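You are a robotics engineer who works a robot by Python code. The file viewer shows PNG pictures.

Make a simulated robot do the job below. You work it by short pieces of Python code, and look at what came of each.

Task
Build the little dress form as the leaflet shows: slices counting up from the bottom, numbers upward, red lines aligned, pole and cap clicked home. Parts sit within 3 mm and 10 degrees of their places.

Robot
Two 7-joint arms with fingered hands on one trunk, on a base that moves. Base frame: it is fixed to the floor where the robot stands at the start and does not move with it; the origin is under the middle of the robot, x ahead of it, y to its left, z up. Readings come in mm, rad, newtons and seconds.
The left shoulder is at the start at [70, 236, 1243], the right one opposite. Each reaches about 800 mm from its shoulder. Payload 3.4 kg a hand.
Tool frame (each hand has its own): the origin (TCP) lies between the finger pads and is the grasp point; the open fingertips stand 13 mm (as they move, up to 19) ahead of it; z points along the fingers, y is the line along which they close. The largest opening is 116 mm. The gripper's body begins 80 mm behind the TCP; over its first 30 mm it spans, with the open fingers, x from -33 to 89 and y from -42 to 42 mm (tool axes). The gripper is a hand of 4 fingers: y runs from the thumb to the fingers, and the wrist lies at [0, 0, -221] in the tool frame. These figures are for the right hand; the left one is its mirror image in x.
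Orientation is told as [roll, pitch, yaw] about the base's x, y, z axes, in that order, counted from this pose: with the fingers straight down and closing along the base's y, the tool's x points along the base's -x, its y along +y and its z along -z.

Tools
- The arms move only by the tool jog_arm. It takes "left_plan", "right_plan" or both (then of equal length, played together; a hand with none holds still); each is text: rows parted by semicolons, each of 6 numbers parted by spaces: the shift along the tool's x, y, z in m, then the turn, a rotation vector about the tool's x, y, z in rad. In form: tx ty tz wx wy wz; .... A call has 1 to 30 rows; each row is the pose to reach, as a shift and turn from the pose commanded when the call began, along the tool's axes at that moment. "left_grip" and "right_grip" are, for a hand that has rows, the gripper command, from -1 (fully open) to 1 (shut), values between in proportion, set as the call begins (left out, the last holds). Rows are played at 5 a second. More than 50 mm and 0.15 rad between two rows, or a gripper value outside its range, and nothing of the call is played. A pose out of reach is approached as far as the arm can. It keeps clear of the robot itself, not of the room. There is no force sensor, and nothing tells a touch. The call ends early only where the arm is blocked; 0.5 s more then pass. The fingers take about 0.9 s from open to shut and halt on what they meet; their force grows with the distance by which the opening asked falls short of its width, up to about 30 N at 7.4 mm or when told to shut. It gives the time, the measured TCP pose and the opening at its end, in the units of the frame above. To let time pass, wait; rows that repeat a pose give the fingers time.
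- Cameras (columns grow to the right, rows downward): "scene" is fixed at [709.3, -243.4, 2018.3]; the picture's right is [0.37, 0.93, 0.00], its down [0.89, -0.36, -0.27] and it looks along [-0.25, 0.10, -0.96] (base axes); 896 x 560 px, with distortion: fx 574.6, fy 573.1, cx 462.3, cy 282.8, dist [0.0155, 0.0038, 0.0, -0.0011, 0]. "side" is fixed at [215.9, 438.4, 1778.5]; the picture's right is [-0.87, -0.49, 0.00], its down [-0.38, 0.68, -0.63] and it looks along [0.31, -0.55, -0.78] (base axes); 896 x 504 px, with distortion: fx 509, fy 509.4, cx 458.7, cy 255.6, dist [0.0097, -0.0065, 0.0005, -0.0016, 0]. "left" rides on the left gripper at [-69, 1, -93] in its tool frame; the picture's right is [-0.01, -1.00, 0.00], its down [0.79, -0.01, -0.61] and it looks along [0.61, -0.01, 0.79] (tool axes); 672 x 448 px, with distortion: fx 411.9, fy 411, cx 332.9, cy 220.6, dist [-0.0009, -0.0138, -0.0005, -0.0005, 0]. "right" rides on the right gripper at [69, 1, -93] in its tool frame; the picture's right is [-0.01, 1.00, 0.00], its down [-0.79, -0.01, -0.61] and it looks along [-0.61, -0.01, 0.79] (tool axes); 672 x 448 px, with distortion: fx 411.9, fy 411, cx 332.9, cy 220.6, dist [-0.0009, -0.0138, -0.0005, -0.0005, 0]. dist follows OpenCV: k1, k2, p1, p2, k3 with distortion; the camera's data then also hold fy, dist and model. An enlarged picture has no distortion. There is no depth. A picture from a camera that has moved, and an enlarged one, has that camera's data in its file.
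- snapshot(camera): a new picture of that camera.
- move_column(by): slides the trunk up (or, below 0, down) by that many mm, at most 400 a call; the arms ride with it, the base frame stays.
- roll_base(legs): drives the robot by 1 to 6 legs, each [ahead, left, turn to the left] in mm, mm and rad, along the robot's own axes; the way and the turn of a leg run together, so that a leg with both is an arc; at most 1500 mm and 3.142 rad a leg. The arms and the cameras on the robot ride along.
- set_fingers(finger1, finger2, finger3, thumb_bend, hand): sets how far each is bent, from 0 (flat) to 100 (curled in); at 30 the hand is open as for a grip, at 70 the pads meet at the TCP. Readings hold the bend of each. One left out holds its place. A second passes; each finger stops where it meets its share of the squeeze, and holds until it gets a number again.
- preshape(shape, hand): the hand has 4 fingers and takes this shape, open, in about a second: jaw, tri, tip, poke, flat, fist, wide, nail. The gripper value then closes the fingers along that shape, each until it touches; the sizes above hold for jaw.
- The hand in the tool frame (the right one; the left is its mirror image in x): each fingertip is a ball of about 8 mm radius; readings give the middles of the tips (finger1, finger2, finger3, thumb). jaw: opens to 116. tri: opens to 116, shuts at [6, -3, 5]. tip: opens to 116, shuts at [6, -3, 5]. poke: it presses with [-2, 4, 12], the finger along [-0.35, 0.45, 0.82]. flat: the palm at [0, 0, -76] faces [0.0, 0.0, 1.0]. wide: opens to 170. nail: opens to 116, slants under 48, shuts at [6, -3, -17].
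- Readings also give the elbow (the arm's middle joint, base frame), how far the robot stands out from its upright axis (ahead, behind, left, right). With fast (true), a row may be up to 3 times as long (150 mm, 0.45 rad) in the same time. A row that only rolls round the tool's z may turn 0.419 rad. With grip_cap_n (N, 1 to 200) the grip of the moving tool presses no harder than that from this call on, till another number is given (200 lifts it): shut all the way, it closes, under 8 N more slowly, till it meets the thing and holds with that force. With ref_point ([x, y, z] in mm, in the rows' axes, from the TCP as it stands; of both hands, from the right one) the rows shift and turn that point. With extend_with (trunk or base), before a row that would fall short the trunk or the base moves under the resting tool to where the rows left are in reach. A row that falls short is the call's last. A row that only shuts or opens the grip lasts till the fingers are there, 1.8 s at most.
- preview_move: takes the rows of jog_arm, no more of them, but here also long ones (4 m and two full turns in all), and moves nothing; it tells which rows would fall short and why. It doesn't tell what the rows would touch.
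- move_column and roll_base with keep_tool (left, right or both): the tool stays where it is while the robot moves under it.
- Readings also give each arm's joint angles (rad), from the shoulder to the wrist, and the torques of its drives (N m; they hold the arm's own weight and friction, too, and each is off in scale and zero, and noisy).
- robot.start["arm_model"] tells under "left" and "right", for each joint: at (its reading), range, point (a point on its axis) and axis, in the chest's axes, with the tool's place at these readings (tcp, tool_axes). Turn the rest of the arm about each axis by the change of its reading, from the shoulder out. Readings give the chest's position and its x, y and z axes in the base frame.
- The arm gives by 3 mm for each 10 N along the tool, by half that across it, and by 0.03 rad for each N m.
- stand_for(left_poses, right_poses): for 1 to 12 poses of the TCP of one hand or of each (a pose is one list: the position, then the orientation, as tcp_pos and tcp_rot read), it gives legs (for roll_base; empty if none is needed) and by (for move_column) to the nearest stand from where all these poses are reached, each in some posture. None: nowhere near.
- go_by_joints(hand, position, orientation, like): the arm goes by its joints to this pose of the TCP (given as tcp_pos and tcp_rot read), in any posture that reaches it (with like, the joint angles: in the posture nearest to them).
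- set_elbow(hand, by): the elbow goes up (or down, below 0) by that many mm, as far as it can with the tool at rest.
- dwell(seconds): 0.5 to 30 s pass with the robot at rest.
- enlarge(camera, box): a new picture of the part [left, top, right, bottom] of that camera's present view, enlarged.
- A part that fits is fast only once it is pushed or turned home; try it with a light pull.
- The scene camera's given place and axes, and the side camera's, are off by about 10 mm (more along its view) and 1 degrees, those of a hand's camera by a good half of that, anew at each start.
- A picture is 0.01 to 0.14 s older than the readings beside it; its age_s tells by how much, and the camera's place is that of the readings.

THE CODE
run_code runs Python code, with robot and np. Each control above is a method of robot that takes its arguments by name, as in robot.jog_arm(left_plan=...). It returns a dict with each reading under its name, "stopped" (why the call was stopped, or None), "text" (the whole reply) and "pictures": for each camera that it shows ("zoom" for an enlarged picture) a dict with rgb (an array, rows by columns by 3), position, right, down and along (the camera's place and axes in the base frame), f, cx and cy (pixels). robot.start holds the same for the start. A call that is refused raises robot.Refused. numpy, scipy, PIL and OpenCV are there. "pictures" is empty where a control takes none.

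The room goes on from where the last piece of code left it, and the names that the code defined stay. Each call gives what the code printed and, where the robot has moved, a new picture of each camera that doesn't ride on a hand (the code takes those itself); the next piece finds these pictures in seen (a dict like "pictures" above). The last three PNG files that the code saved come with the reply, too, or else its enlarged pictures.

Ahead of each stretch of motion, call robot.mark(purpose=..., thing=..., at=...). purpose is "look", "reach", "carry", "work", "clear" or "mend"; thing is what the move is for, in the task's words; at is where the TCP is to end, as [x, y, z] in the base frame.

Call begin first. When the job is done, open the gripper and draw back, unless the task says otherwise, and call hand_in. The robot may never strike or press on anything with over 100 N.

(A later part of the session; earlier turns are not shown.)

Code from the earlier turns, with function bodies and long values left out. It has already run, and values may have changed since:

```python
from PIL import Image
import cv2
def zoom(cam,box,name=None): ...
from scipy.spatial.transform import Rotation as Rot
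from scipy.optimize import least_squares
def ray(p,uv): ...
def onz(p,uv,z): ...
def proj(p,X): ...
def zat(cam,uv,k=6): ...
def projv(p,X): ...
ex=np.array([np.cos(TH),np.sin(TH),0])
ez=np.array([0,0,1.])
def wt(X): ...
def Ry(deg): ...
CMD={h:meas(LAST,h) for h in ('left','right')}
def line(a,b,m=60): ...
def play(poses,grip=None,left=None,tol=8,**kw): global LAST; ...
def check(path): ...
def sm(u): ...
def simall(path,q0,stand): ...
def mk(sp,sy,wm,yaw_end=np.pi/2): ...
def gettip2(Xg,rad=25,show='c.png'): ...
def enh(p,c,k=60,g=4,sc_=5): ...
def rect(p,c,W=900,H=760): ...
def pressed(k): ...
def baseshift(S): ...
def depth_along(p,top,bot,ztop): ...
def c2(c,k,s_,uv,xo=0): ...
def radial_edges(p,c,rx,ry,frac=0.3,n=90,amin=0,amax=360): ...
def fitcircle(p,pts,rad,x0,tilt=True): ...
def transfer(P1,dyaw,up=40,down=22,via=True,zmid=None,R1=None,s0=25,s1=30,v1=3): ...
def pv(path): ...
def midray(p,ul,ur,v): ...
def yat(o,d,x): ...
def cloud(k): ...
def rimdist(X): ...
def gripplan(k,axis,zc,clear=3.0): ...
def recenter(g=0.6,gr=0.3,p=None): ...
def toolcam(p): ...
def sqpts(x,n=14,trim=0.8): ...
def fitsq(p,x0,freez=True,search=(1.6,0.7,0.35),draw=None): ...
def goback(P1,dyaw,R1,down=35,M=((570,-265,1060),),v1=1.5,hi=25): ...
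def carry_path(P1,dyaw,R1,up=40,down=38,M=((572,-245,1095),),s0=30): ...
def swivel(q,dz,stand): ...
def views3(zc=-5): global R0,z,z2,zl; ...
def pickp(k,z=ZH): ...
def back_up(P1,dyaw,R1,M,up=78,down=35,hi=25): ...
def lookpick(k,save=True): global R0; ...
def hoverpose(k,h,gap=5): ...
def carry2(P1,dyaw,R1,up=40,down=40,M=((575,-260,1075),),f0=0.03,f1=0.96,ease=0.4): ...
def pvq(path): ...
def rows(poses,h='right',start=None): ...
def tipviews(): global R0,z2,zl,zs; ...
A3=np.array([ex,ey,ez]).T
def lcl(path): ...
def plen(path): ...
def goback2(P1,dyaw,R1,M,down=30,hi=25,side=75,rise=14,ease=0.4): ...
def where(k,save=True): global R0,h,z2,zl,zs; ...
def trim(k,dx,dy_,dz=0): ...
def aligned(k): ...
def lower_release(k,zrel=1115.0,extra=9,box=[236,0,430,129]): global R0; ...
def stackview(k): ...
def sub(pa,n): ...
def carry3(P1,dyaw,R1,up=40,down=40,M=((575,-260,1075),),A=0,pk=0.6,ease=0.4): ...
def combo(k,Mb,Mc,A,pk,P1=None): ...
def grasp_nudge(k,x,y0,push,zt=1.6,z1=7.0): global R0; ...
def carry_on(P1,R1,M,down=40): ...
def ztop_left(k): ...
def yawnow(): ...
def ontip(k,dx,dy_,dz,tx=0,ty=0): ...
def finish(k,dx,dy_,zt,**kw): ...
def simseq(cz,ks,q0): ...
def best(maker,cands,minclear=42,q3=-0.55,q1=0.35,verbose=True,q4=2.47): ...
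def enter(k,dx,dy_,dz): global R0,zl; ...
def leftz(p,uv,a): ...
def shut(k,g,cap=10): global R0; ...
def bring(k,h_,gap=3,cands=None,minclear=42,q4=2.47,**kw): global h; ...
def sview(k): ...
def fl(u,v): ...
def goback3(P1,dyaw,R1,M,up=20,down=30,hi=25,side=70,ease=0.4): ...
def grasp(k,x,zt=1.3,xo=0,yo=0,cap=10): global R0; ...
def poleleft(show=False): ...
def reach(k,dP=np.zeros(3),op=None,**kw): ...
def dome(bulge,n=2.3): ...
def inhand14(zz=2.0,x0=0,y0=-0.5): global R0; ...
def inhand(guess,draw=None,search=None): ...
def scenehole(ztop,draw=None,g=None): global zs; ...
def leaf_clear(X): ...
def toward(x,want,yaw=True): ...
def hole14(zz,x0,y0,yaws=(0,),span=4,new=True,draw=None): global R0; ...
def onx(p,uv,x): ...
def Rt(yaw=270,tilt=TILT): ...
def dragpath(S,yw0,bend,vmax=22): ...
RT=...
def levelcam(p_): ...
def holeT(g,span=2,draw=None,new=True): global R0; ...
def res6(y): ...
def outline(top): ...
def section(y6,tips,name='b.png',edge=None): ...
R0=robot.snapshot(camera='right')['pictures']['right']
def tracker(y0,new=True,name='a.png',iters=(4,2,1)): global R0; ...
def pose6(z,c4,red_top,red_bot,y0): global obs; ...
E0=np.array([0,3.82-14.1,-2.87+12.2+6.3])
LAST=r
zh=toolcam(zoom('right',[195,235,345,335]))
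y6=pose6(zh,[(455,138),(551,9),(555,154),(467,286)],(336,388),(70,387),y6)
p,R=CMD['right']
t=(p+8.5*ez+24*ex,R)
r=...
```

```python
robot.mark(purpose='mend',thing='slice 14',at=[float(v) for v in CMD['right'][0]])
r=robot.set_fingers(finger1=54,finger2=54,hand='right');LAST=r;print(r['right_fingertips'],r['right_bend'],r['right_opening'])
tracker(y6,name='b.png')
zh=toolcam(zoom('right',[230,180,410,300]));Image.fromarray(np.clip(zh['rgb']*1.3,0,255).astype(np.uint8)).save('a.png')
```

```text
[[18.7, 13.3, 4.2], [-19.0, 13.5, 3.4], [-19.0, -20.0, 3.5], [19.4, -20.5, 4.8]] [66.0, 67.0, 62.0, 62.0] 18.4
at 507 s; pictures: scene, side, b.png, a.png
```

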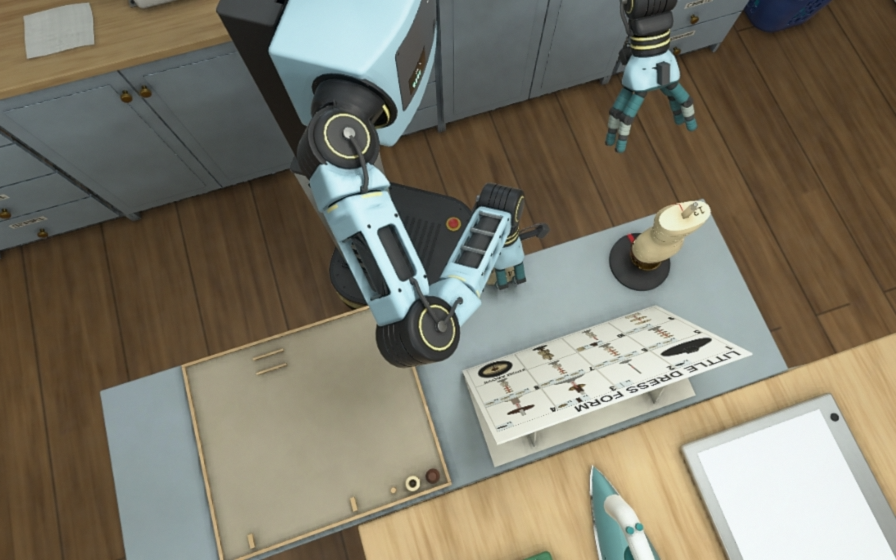

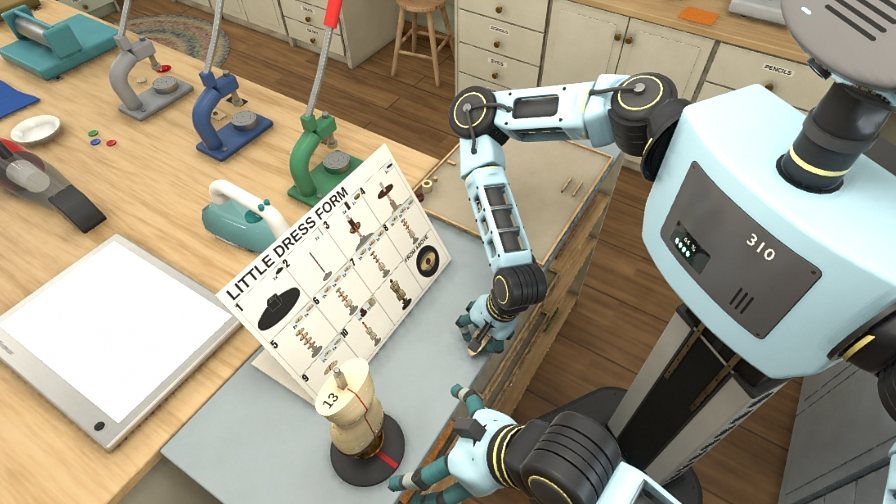

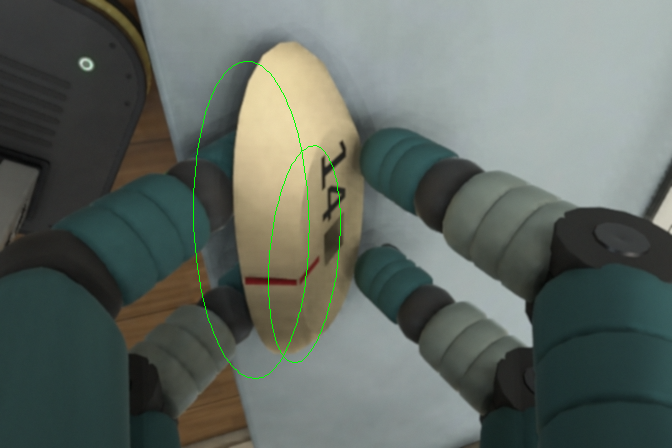

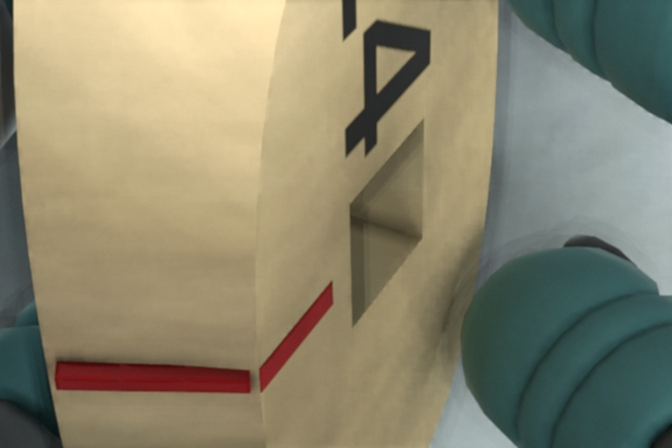

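```python
y6=pose6(zh,[(350,205),(424,117),(422,238),(353,328)],(255,384),(56,376),y6)
tc=levelcam(R0);zT=E0[2]+8.5
print(onz(tc,(256,440),zT+1),onz(tc,(145,25),zT+1))
section(y6,LAST['right_fingertips']+[[19,-29,-10.5],[19,23,-11]],edge=(E0[1]-0.8-24,zT))
print(robot.preview_move(right_plan='0 0 0 0 0 0')['text'])
```

```text
[-0.9  -1.05 -1.91] [62.44  0.79 -0.43] 4.089553186975081
[-140.78  -34.82   25.13] [ 47.29 -35.53  25.13]
0 [[-13.7, -13.3], [11.3, 11.1], [6.2, 23.3], [-25.7, -8.0]]
19 [[-11.2, -11.1], [8.5, 8.2], [4.7, 21.5], [-24.4, -6.9]]
every row is in reach
right fingertips at the last pose, as now bent (base frame): [[446.0, -1.0, 904.0], [444.0, -39.0, 904.0], [412.0, -38.0, 894.0], [414.0, 0.0, 893.0]]
at 507 s; pictures: scene, side, b.png
```

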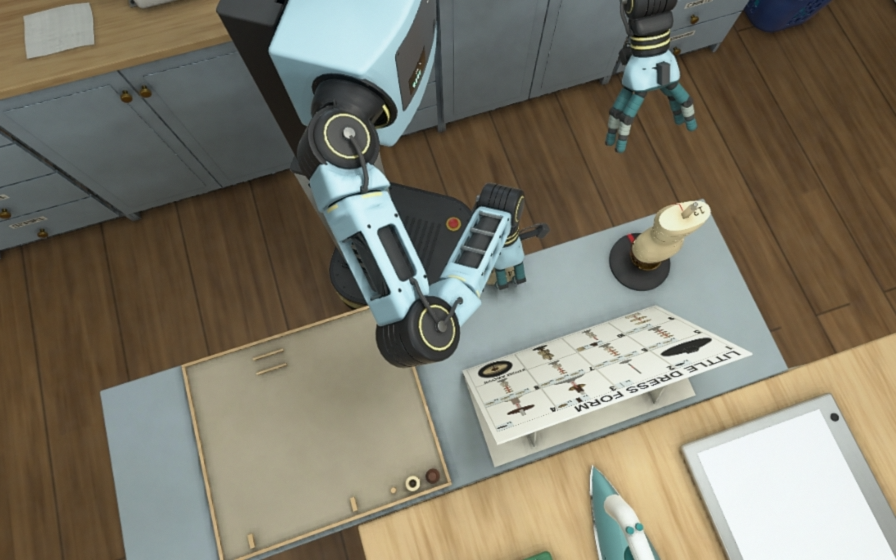

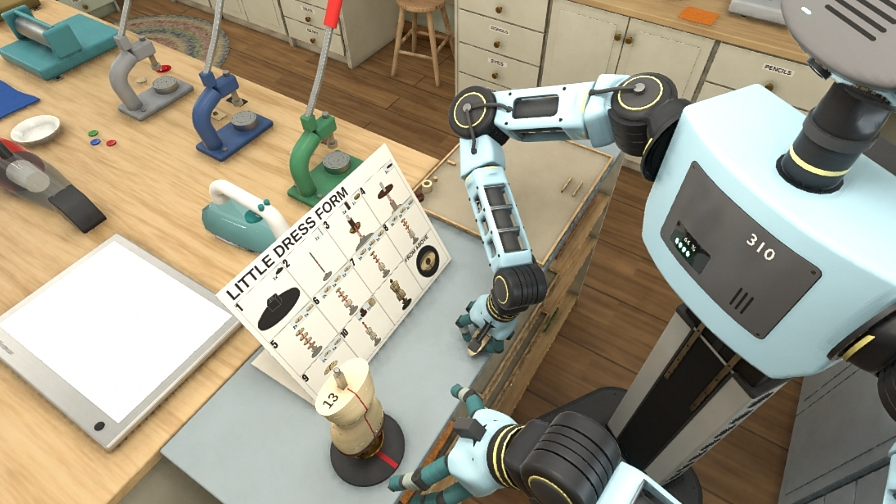

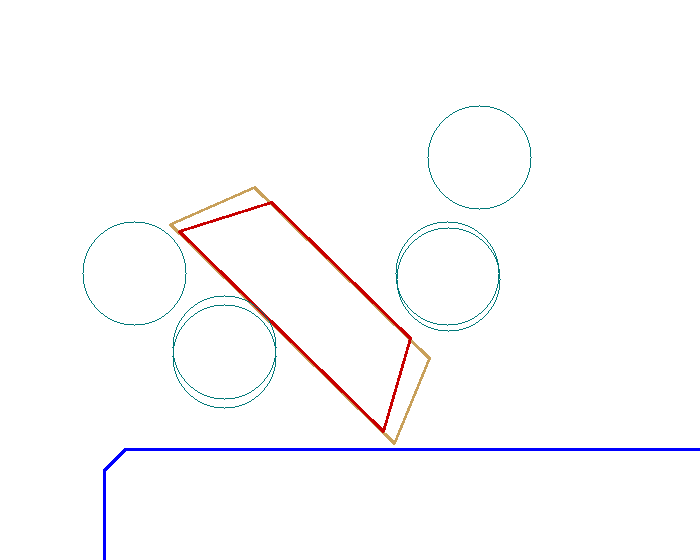

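```python
r=robot.dwell(seconds=1.0);LAST=r;print(r['right_fingertips'],r['right_bend'],r['right_opening'])
tracker(y6)
```

```text
[[18.7, 22.2, 4.8], [-19.5, 21.5, 4.7], [-19.0, -20.0, 3.5], [19.4, -20.5, 4.8]] [59.0, 60.0, 62.0, 62.0] 27.7
at 508 s; pictures: scene, side, a.png
```

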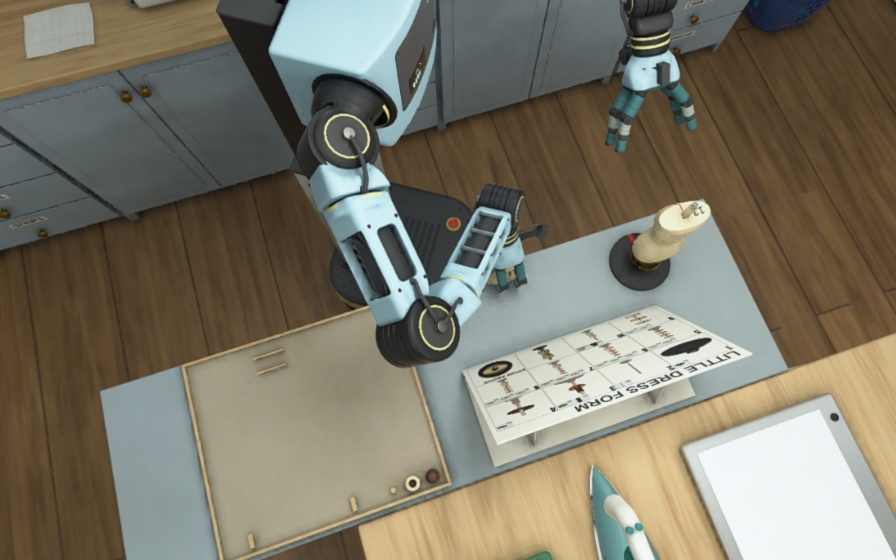

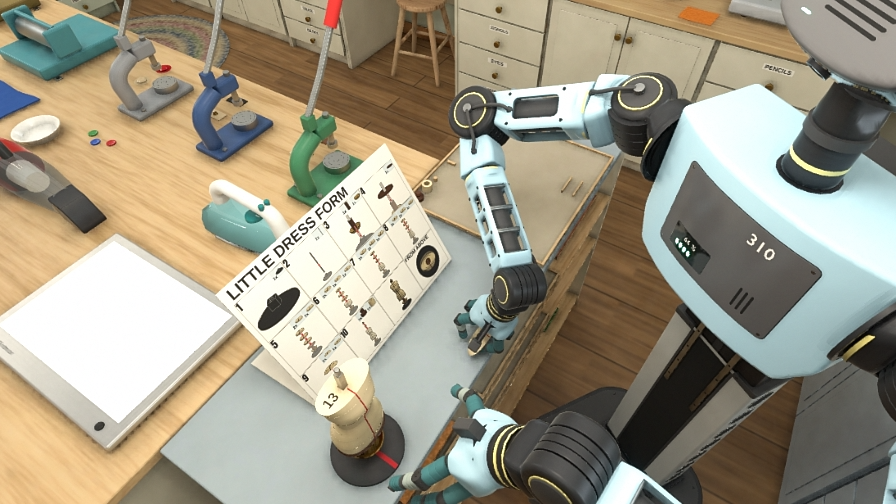

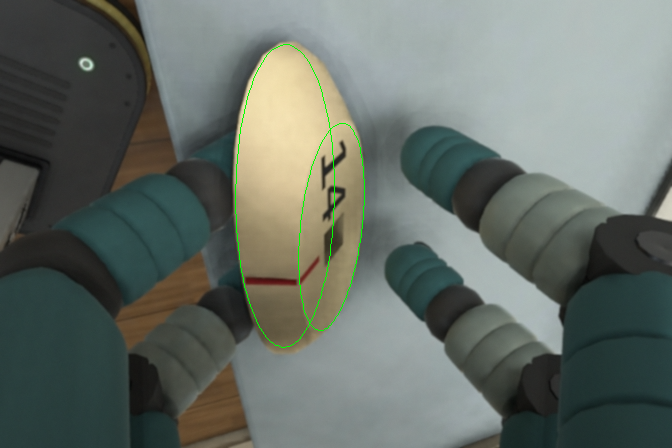

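```python
p,R=CMD['right'];t=(p-19*ex,R)
robot.mark(purpose='mend',thing='slice 14',at=[float(v) for v in t[0]])
r=play([(p-a_*ex,R) for a_ in (1.5,4.5,8.5,12.5,16,18.2,19)]);print(r['right_fingertips'],r['right_bend'])
tracker(y6,name='b.png')
zh=toolcam(zoom('right',[270,160,450,280]));Image.fromarray(np.clip(zh['rgb']*1.1,0,255).astype(np.uint8)).save('a.png')
```

```text
right t 510.0 stop None pos [413.  -19.4 906.1] err [0.45 0.64 3.07] rerr [ 0.11  0.   -0.08] open 35.7 q [ 1.1   0.87 -1.87  2.2  -2.43  1.51 -0.63] chest z 1323.1
[[19.2, 31.5, 4.8], [-19.5, 30.8, 5.2], [-19.0, -20.0, 3.5], [19.4, -20.5, 4.8]] [54.0, 54.0, 62.0, 62.0]
at 510 s; pictures: scene, side, b.png, a.png
```

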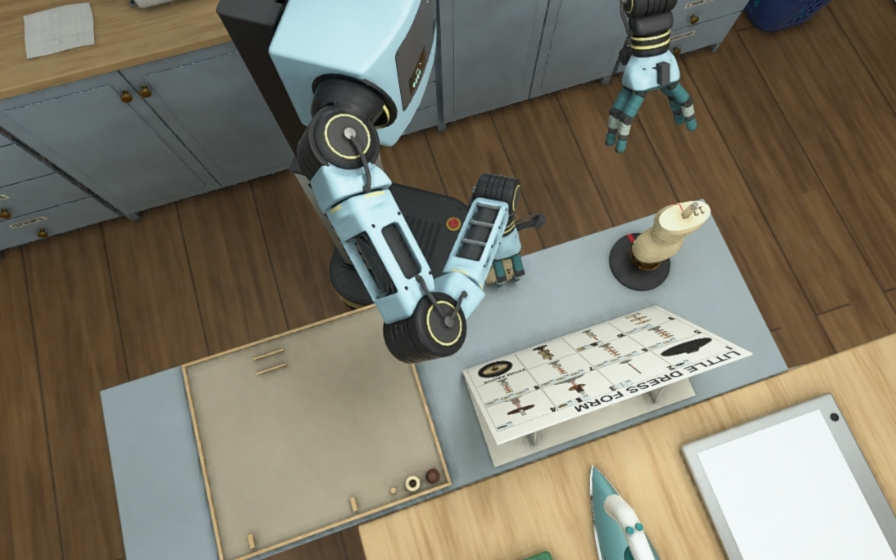

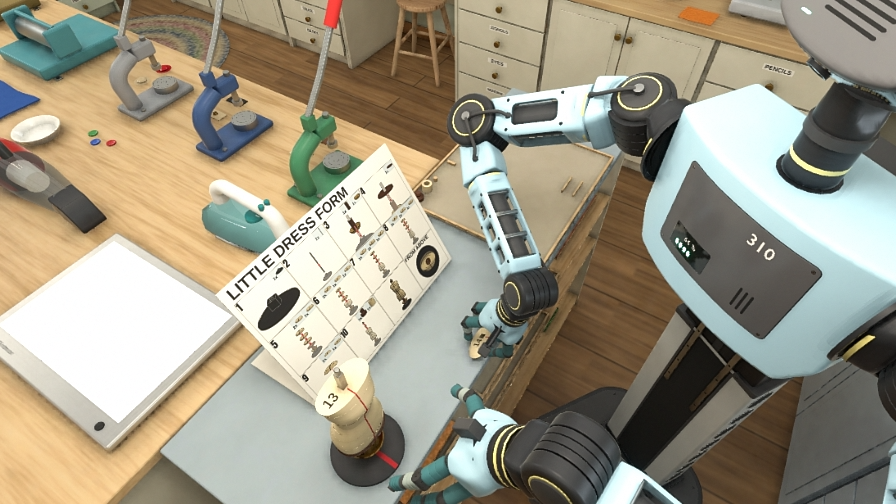

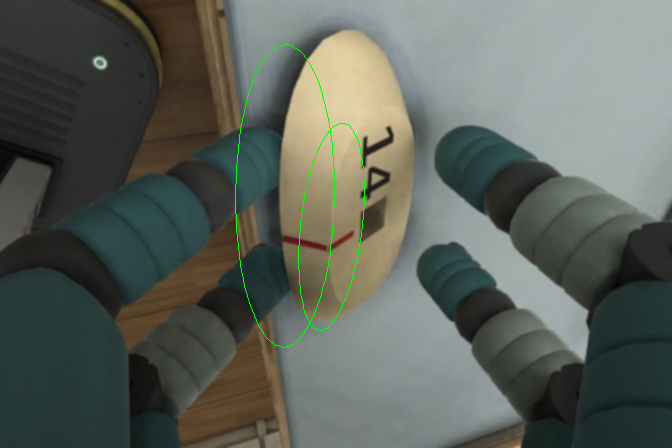

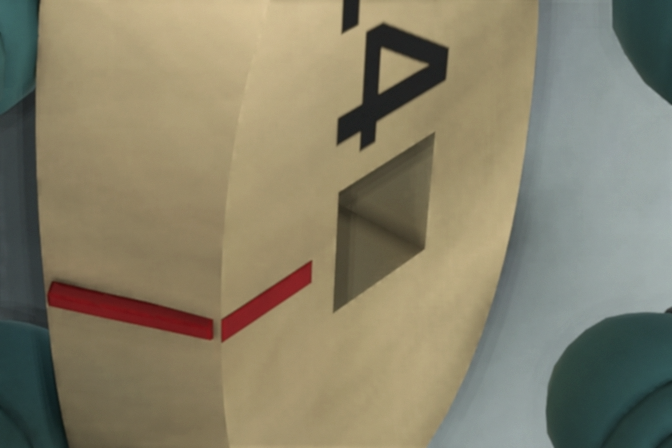

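```python
y6=pose6(zh,[(339,192),(435,132),(425,246),(333,313)],(217,331),(50,293),y6)
tc=levelcam(R0);Rm=Rot.from_rotvec(y6[3:]).as_matrix();Lp=RT@(y6[:3]+Rm@np.array([0,22.9,12.2]));zT=Lp[2]
print(Lp,onz(tc,(291,440),zT+1.5),onz(tc,(225,25),zT+1.5))
ed=onz(tc,(225,25),zT+1.5)[1]
section(y6,LAST['right_fingertips']+[[19,-29,-10.5],[19,39,-11]],edge=(ed,zT))
```

```text
[-1.31  9.52  7.25] [45.46  0.53 -0.27] 2.8510663780798495
[-1.05 25.99 25.34] [-155.27  -17.93   26.84] [ 45.7  -18.55  26.84]
0 [[-3.7, -3.8], [27.3, 12.3], [26.0, 25.3], [-13.7, 4.7]]
19 [[-0.7, -2.4], [23.9, 10.4], [24.1, 24.2], [-12.0, 5.4]]
at 510 s; pictures: b.png
```

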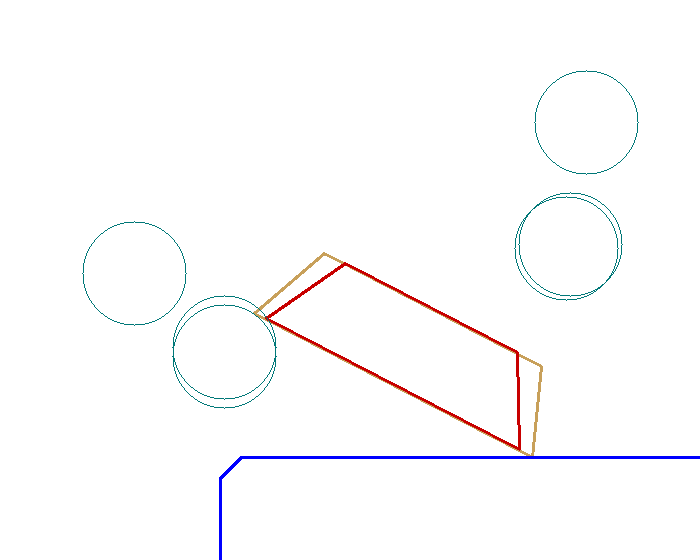

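```python
robot.mark(purpose='mend',thing='slice 14',at=[float(v) for v in CMD['right'][0]])
r=robot.set_fingers(finger1=58,finger2=58.2,finger3=52,thumb_bend=52,hand='right');LAST=r;print(r['right_fingertips'],r['right_bend'])
r=robot.dwell(seconds=0.8);LAST=r;print(r['right_fingertips'],r['right_bend'])
xl=holeT(np.array([-1,3.5,13.1]),span=4);Image.fromarray(R0['rgb']).save('a.png')
```

```text
[[18.8, 28.0, 4.6], [-19.4, 25.7, 5.0], [-19.6, -31.1, 4.8], [19.1, -33.9, 5.4]] [57.0, 58.0, 54.0, 52.0]
[[18.8, 28.0, 4.6], [-19.4, 25.7, 5.0], [-19.3, -33.3, 5.2], [19.1, -33.9, 5.4]] [57.0, 58.0, 52.0, 52.0]
level frame [-2.46  8.92 13.05] tool [-2.46  4.45 15.17] yaw -5.97 29 0.007
at 512 s; pictures: scene, side, a.png
```

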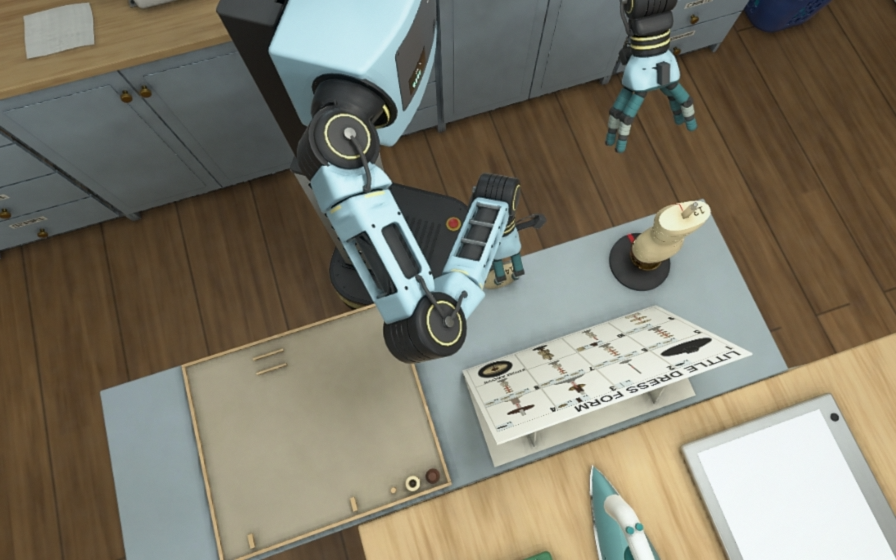

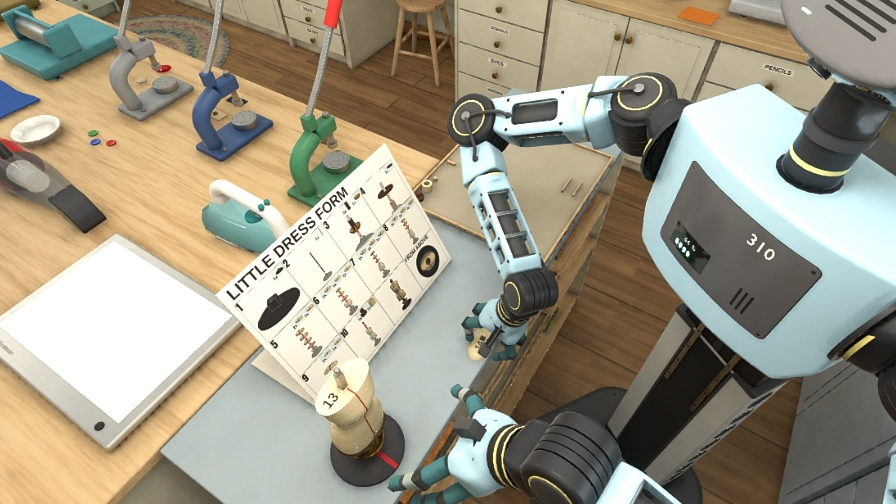

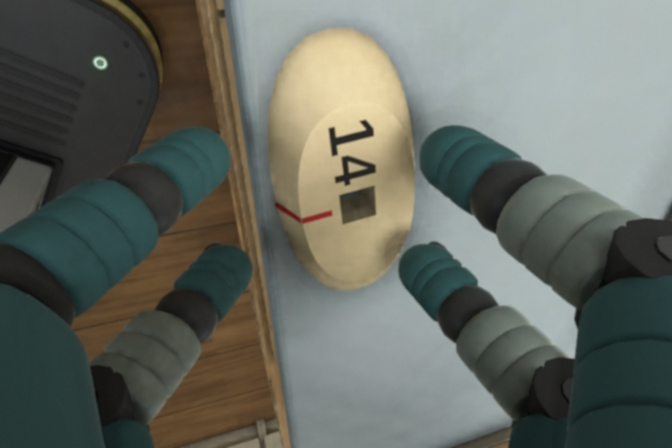

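```python
def holeT(g,span=2,draw=None,new=True,yaws=(0,)):
    global R0
    if new: R0=robot.snapshot(camera='right')['pictures']['right']
    z=levelcam(zat('right',np.round(proj(levelcam(R0),np.array(g[:3]))).astype(int),4.0));b=None
    for yw in yaws:
      for gx in g[0]+np.arange(-span,span+.1,1.0):
        for gy in g[1]+np.arange(-span,span+.1,1.0):
            try: x,n,e=fitsq(z,np.array([gx,gy,g[2],np.radians(yw)]),search=(1.2,0.7,0.35))
            except Exception: continue
            if b is None or (n,-e)>b[0]: b=((n,-e),x)
    x,n,e=fitsq(z,b[1],search=(0.7,0.35),draw=draw);print('level frame',x[:3],'tool',RT.T@x[:3],'yaw',round(np.degrees(x[3]),2),n,round(e,3));return x
g=onz(levelcam(R0),(358,205),13.1);print(g)
xl=holeT(g,span=1,yaws=(-3,0))
def tipsview(name='a.png',box=(170,110,500,330)):
    z=toolcam(zoom('right',list(box)));im=np.clip(z['rgb']*1.3,0,255).astype(np.uint8)
    for tp in LAST['right_fingertips']:
        tp=np.array(tp);v=tp-z['position'];v/=np.linalg.norm(v);u=np.cross(v,[0,0,1]);u/=np.linalg.norm(u);w=np.cross(v,u);a=np.linspace(0,2*np.pi,60)
        cv2.polylines(im,[np.round(proj(z,tp+8.5*(np.outer(np.cos(a),u)+np.outer(np.sin(a),w)))).astype(np.int32)],True,(255,255,0),1)
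    Image.fromarray(im).save(name)
tipsview()
```

```text
[-2.26 10.34 13.1 ]
level frame [-2.22 10.31 12.93] tool [-2.22  5.81 15.48] yaw -5.99 56 0.009
at 512 s; pictures: a.png
```

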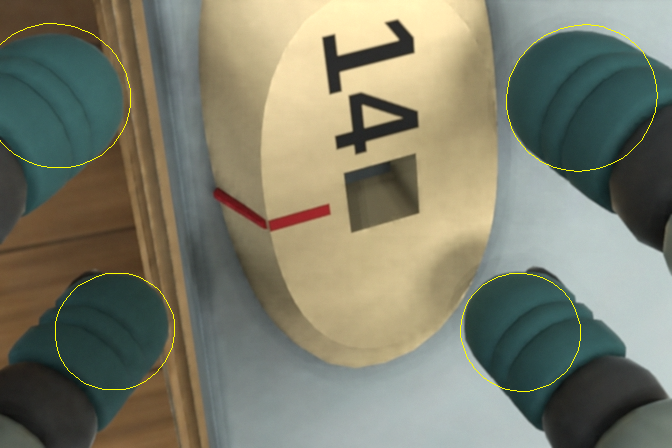

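```python
p,R=CMD['right'];RL=R@RT.T;S=p+RL@xl[:3];print(wt(S))
TILT=16.5;RT=Rot.from_rotvec([np.radians(-TILT),0,0]).as_matrix();Rg=Ry(270)@RT;RL=Ry(270);print((A3.T@Rg).round(2))
HG=np.array([0,4.07,-1.3])
A_=S-RL@HG+4.0*ex;B_=S-RL@HG-14.0*ex
robot.mark(purpose='mend',thing='slice 14 to the table edge',at=[float(v) for v in B_])
r=robot.set_fingers(finger1=59.3,finger3=44,thumb_bend=44,hand='right');LAST=r;print(r['right_fingertips'],r['right_bend'])
L_=line((p,R),(A_,Rg),11);dh=A_-p;dh[2]=0;print(dh@ex,A_[2]-p[2])
pa=[(p+0.2*dh,L_[2][1]),(p+0.6*dh-1*ez,L_[5][1]),(p+0.95*dh-3.5*ez,L_[8][1]),(A_+6.5*ez,Rg),(A_+2.5*ez,Rg),(A_+0.4*ez,Rg),(A_,Rg)]
r=play(pa);print(r['right_fingertips'],r['right_bend'])
xl=holeT(HG-[0,4,0],span=3,yaws=(-6,));Image.fromarray(R0['rgb']).save('a.png')
```

```text
[-26.01 288.71 890.1 ]
[[ 0.    0.96  0.28]
 [ 1.   -0.   -0.  ]
 [ 0.    0.28 -0.96]]
[[18.5, 23.9, 4.6], [-19.4, 25.7, 5.0], [-18.6, -44.2, 5.2], [18.5, -46.3, 4.8]] [59.0, 58.0, 45.0, 43.0]
10.257566622043637 -14.226176301531837
right t 514.5 stop None pos [422.4 -21.3 888.6] err [-0.3   1.36 -0.2 ] rerr [-0.  -0.   0.3] open 54.7 q [ 1.09  0.9  -1.87  2.16 -2.44  1.44 -0.68] chest z 1323.1
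[[18.5, 23.9, 4.6], [-19.4, 25.7, 5.0], [-18.2, -45.1, 5.5], [18.5, -46.3, 4.8]] [59.0, 58.0, 44.0, 43.0]
level frame [-0.25 -0.27 -2.86] tool [-0.25  0.55 -2.82] yaw -5.5 56 0.015
at 515 s; pictures: scene, side, a.png
```

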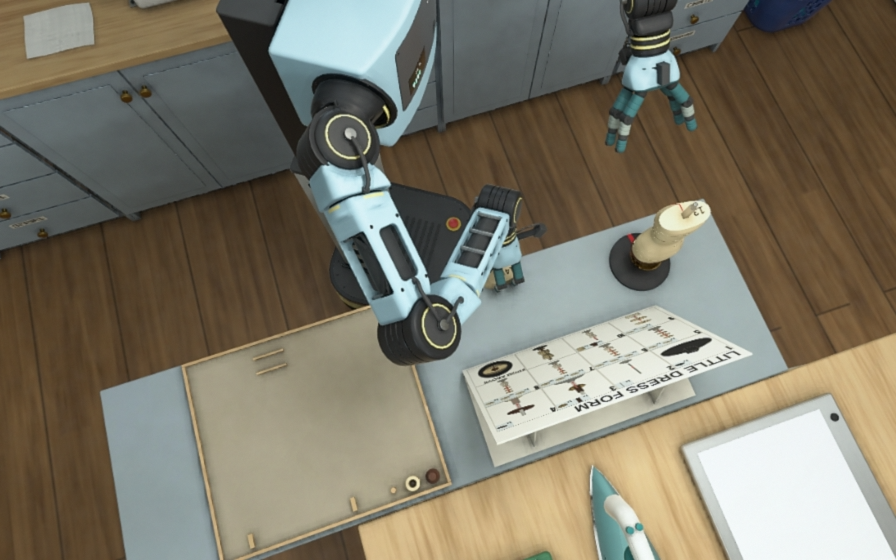

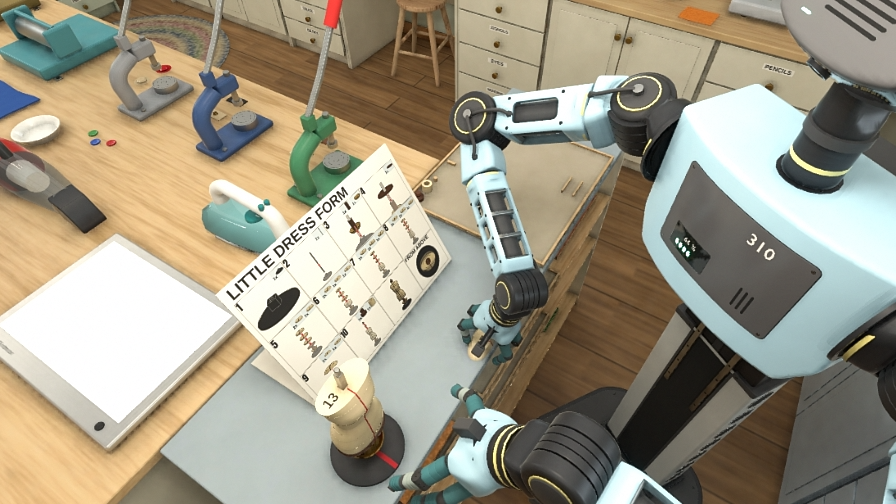

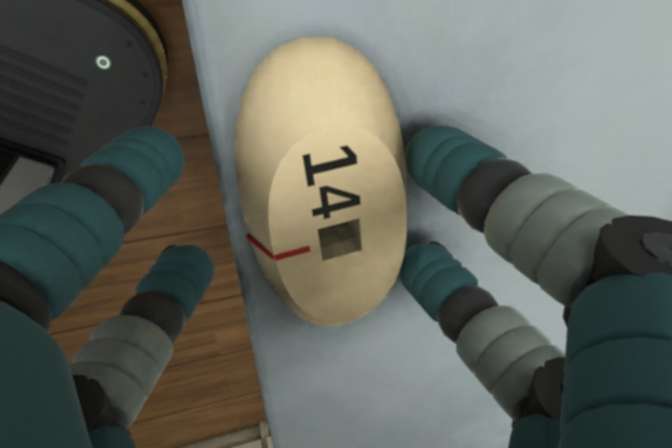

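```python
p,R=CMD['right'];tc=levelcam(R0);print('edge',(onz(tc,(269,440),xl[2]+13.7)-xl[:3]),(onz(tc,(186,25),xl[2]+13.7)-xl[:3]))
t=(p-17.0*ex+1.2*ez,R)
robot.mark(purpose='mend',thing='slice 14 to the table edge',at=[float(v) for v in t[0]])
r=play([(p-a_*ex+min(1.2,a_/3)*ez,R) for a_ in (1.5,4,7.5,11,14,16.2,17)]);print(r['right_fingertips'],r['right_bend'])
xl=holeT(np.array([0,3,-1.3]),span=3,yaws=(-3,));Image.fromarray(R0['rgb']).save('a.png')
```

```text
edge [-117.11  -28.39   13.7 ] [ 49.44 -26.91  13.7 ]
right t 516.3 stop None pos [404.6 -21.1 890.1] err [-1.11  0.77  0.1 ] rerr [-0.  -0.   0.3] open 54.7 q [ 1.07  0.86 -1.87  2.17 -2.44  1.47 -0.63] chest z 1323.1
[[18.5, 23.9, 4.6], [-19.4, 25.7, 5.0], [-18.2, -45.1, 5.5], [18.5, -46.3, 4.8]] [59.0, 58.0, 44.0, 43.0]
level frame [ 0.16  0.54 -1.99] tool [ 0.16  1.09 -1.76] yaw -3.19 56 0.012
at 516 s; pictures: scene, side, a.png
```

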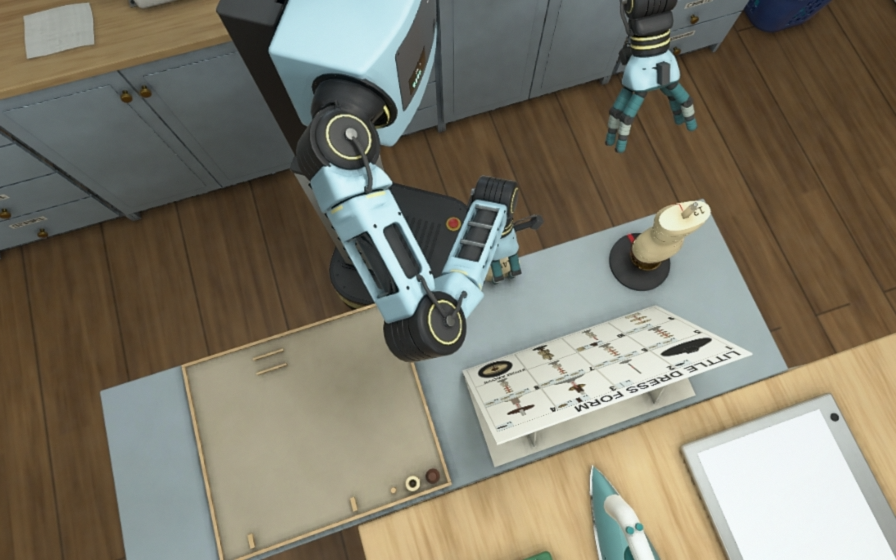

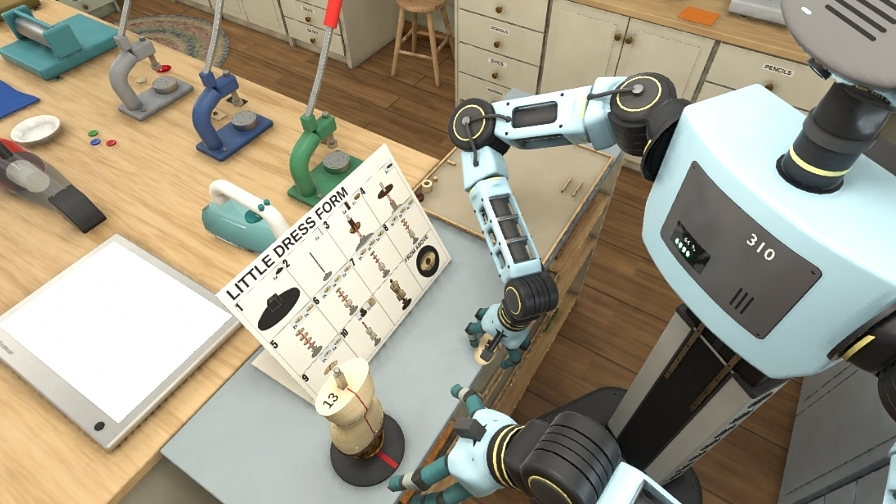

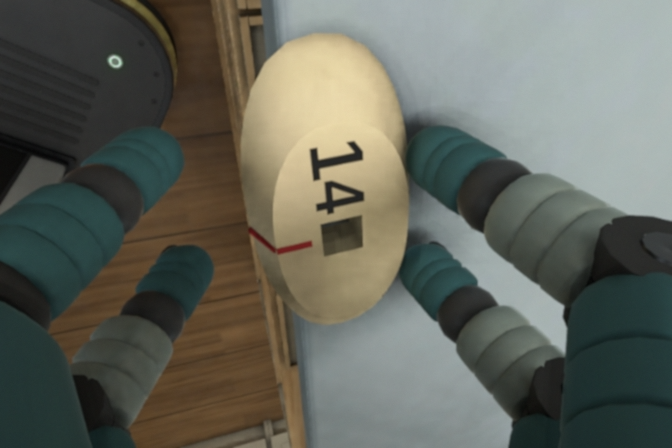

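```python
p,R=CMD['right'];t=(p+1.7*ez+0.3*ex,R)
robot.mark(purpose='reach',thing='slice 14',at=[float(v) for v in t[0]])
r=play([t])
r=robot.set_fingers(finger3=52.8,thumb_bend=52.8,hand='right');LAST=r;print(r['right_fingertips'],r['right_bend'])
xl=holeT(np.array([0.2,0.3,-0.3]),span=2,yaws=(-3,));tipsview()
print('tips from hole bottom (level frame)',(np.array(r['right_fingertips'])@RT.T-xl[:3]-[0,0,12.2]).round(1))
```

```text
right t 516.8 stop None pos [404.3 -21.2 891.2] err [-1.71  0.69 -0.5 ] rerr [-0.  -0.   0.3] open 54.7 q [ 1.07  0.86 -1.87  2.18 -2.44  1.48 -0.63] chest z 1323.1
[[18.5, 23.9, 4.6], [-19.4, 25.7, 5.0], [-19.2, -34.5, 4.5], [18.9, -35.6, 5.4]] [59.0, 58.0, 51.0, 52.0]
level frame [ 0.04  1.09 -1.04] tool [ 0.04  1.34 -0.69] yaw -3.43 56 0.012
tips from hole bottom (level frame) [[ 18.5  23.1 -13.5]
 [-19.4  25.  -13.7]
 [-19.2 -32.9   3. ]
 [ 18.9 -33.7   4.1]]
at 518 s; pictures: scene, side, a.png
```

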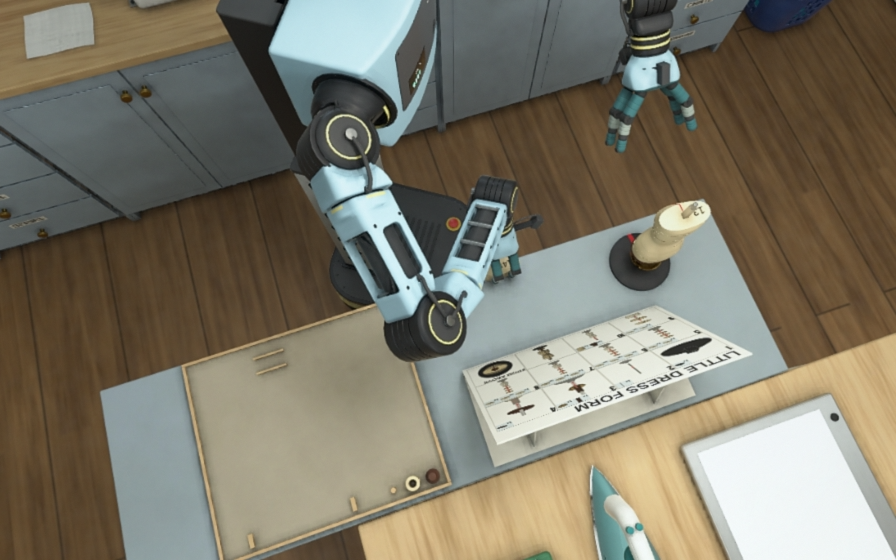

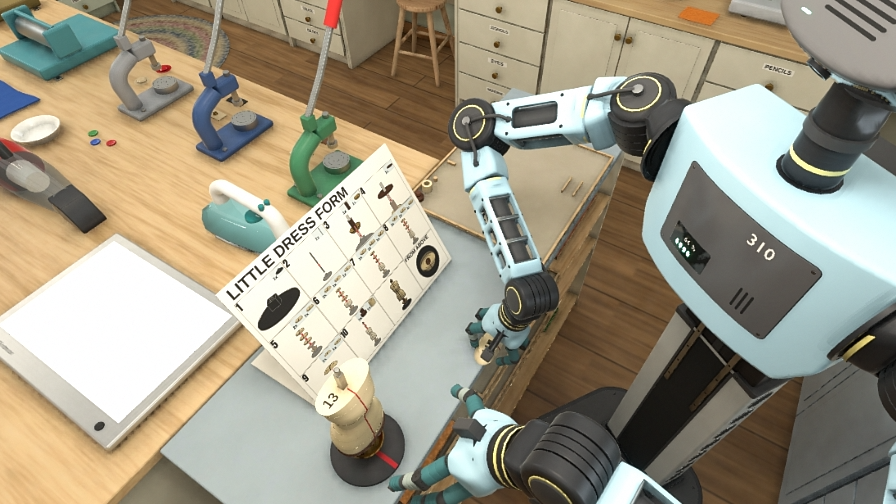

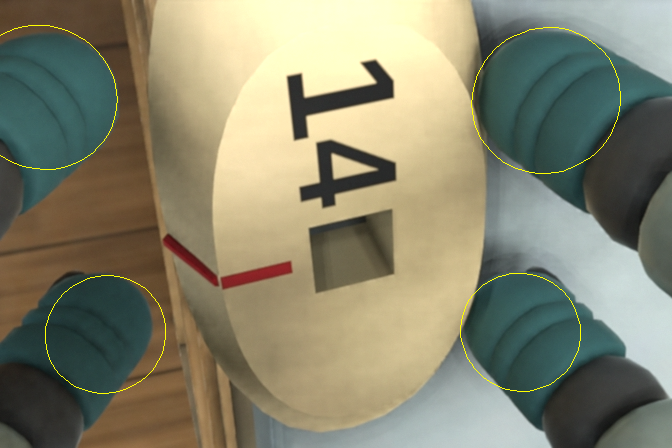

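```python
p,R=CMD['right'];t=(p+1.0*ez+0.2*ex,R)
r=play([t]);xl=holeT(xl,span=1,yaws=(-3,))
print((np.array(r['right_fingertips'])@RT.T-xl[:3]-[0,0,12.2]).round(1),r['right_bend'])
assert -0.9<xl[2]<1.0
r=robot.set_fingers(finger3=59,thumb_bend=58,hand='right');LAST=r;print(r['right_fingertips'],r['right_bend'])
xl2=holeT(xl,span=2,yaws=(-3,));tipsview()
```

```text
right t 518.1 stop None pos [404.5 -21.9 892.9] err [-1.71 -0.    0.2 ] rerr [-0.  -0.   0.3] open 43.9 q [ 1.07  0.86 -1.87  2.18 -2.44  1.48 -0.63] chest z 1323.1
level frame [0.26 0.94 0.35] tool [0.26 0.8  0.61] yaw -3.34 56 0.012
[[ 18.2  23.3 -14.9]
 [-19.7  25.1 -15.1]
 [-19.5 -32.7   1.6]
 [ 18.6 -33.5   2.7]] [59.0, 58.0, 52.0, 52.0]
[[18.5, 25.8, 5.0], [-19.5, 26.0, 4.7], [-19.3, -24.1, 4.8], [18.5, -25.6, 4.2]] [58.0, 57.0, 59.0, 57.0]
level frame [-0.71  5.21  0.13] tool [-0.71  4.95  1.61] yaw -4.7 56 0.035
at 519 s; pictures: scene, side, a.png
```

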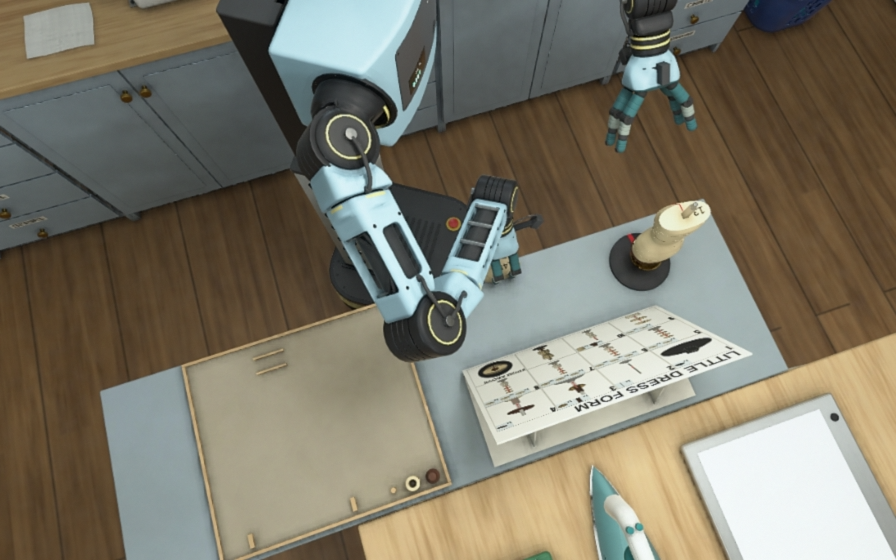

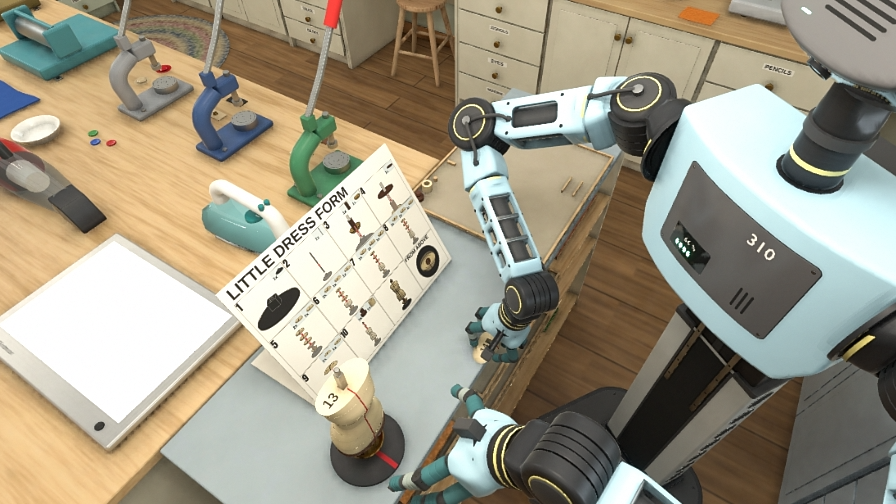

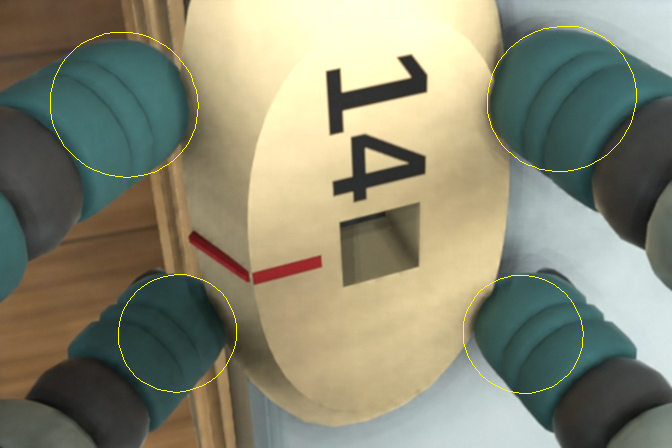

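```python
def fitsq6(p,x0,search=(0.9,0.5,0.3),draw=None):
    """x=(X,Y,Z,rx,ry,rz) of the hole's rim in the frame of p"""
    g=cv2.GaussianBlur(p['rgb'].astype(np.float32),(0,0),0.8);x=np.array(x0,float);P0,N0=sqpts(np.zeros(4),n=24,trim=0.88)
    for sr in search:
        Rm=Rot.from_rotvec(x[3:]).as_matrix();P=x[:3]+P0@Rm.T;N=N0@Rm.T;ks=np.linspace(-sr,sr,int(2*sr/0.025)+1)
        uv=projv(p,P[:,None,:]+ks[None,:,None]*N[:,None,:]).astype(np.float32)
        prof=cv2.remap(g,uv[...,0],uv[...,1],cv2.INTER_LINEAR)
        face=np.median(cv2.remap(g,*[projv(p,P+N*(sr+0.6))[None,:,i].astype(np.float32) for i in (0,1)],cv2.INTER_LINEAR)[0],0)
        dist=np.linalg.norm(prof-face,axis=2);E=[];I=[]
        for i,d in enumerate(dist):
            thr=max(10,0.45*np.percentile(d[:len(d)//3],50));j=len(d)-1
            while j>0 and d[j]>thr: j-=1
            if j<len(d)-6: continue
            while j>0 and d[j]<=thr: j-=1
            if j<=0: continue
            a=ks[j]+(d[j]-thr)/(d[j]-d[j+1])*(ks[1]-ks[0]);E.append(projv(p,P[i]+a*N[i]));I.append(i)
        v=ray(p,np.array(E))
        def res(y):
            Rm=Rot.from_rotvec(y[3:]).as_matrix();n=Rm[:,2];X=p['position']+v*(((y[:3]-p['position'])@n)/(v@n))[:,None]
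            return ((((X-y[:3])@Rm)-P0[I])*N0[I]).sum(1)
        s_=least_squares(res,x,loss='cauchy',f_scale=0.1*sr+0.01);x=s_.x
    return x,len(E),np.median(np.abs(s_.fun))
def hole6(g,new=True,span=1):
    x=holeT(g,span=span,yaws=(np.degrees(g[-1]),),new=new)
    z=levelcam(zat('right',np.round(proj(levelcam(R0),x[:3])).astype(int),6))
    y,n,e=fitsq6(z,np.r_[x[:3],0,0,x[3]]);print('6dof',y[:3].round(2),np.degrees(y[3:]).round(2),n,round(e,3));return y
r=robot.dwell(seconds=0.6);LAST=r;print(r['right_fingertips'],r['right_bend'],r['right_opening'])
hl=hole6(xl2,span=2);tipsview()
print((np.array(r['right_fingertips'])@RT.T-hl[:3]-[0,0,12.2]).round(1))
```

```text
[[18.5, 25.8, 5.0], [-19.5, 26.0, 4.7], [-19.3, -24.1, 4.8], [18.5, -25.6, 4.2]] [58.0, 57.0, 59.0, 57.0] 36.7
level frame [-0.46  5.38 -0.16] tool [-0.46  5.21  1.38] yaw -4.98 56 0.032
6dof [ 0.    5.2  -0.72] [ 2.82  0.07 -2.99] 96 0.005
[[ 18.5  21.  -14. ]
 [-19.5  21.1 -14.4]
 [-19.3 -26.9  -0. ]
 [ 18.5 -28.6  -0.2]]
at 520 s; pictures: scene, side, a.png
```

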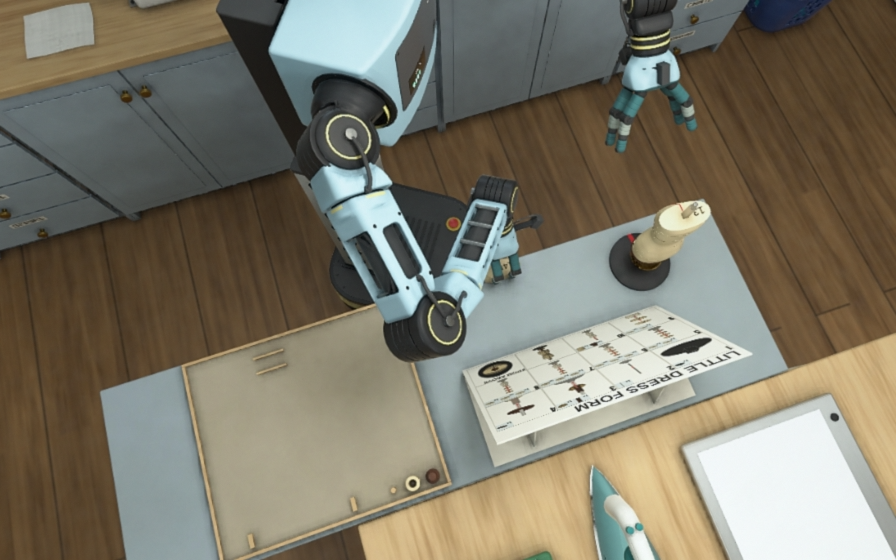

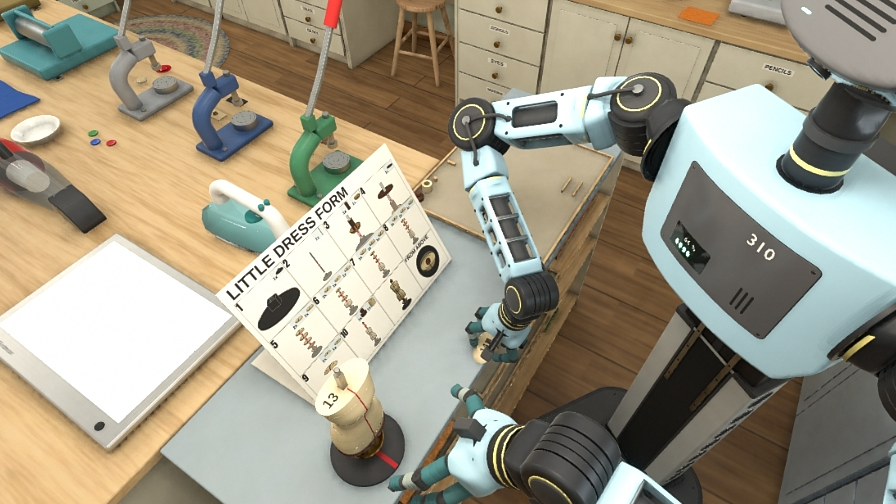

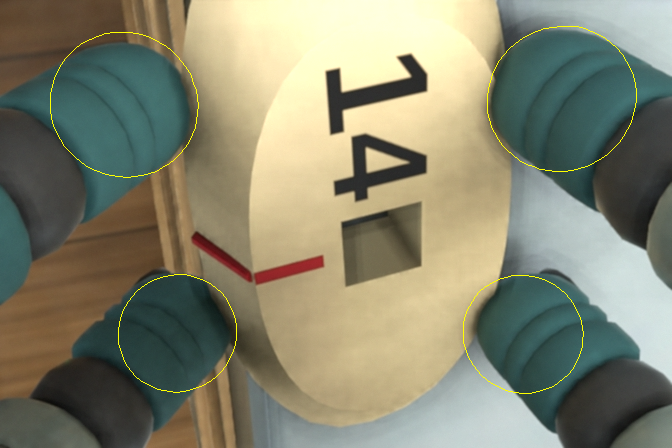

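```python
p,R=CMD['right'];t=(p+16*ez+10*ex,R)
robot.mark(purpose='carry',thing='slice 14',at=[float(v) for v in t[0]])
r=play([(p+a_*ex+z_*ez,R) for a_,z_ in ((0,1.5),(0.3,4.5),(1.2,8.5),(3.5,12.5),(7,15),(10,16))]);print(r['right_fingertips'],r['right_bend'])
h2=hole6(hl,span=2);tipsview()
```

```text
right t 521.6 stop None pos [416.6 -20.9 908.2] err [ 0.4   1.46 -0.5 ] rerr [-0.  -0.   0.3] open 36.7 q [ 1.11  0.91 -1.85  2.22 -2.4   1.49 -0.67] chest z 1323.1
[[18.5, 25.8, 5.0], [-19.5, 26.0, 4.7], [-19.3, -24.1, 4.8], [18.5, -25.6, 4.2]] [58.0, 57.0, 59.0, 57.0]
level frame [-0.87  5.59  0.36] tool [-0.87  5.26  1.94] yaw -3.42 56 0.033
6dof [ 0.08  5.18 -0.8 ] [ 2.98  0.17 -3.  ] 96 0.004
at 522 s; pictures: scene, side, a.png
```

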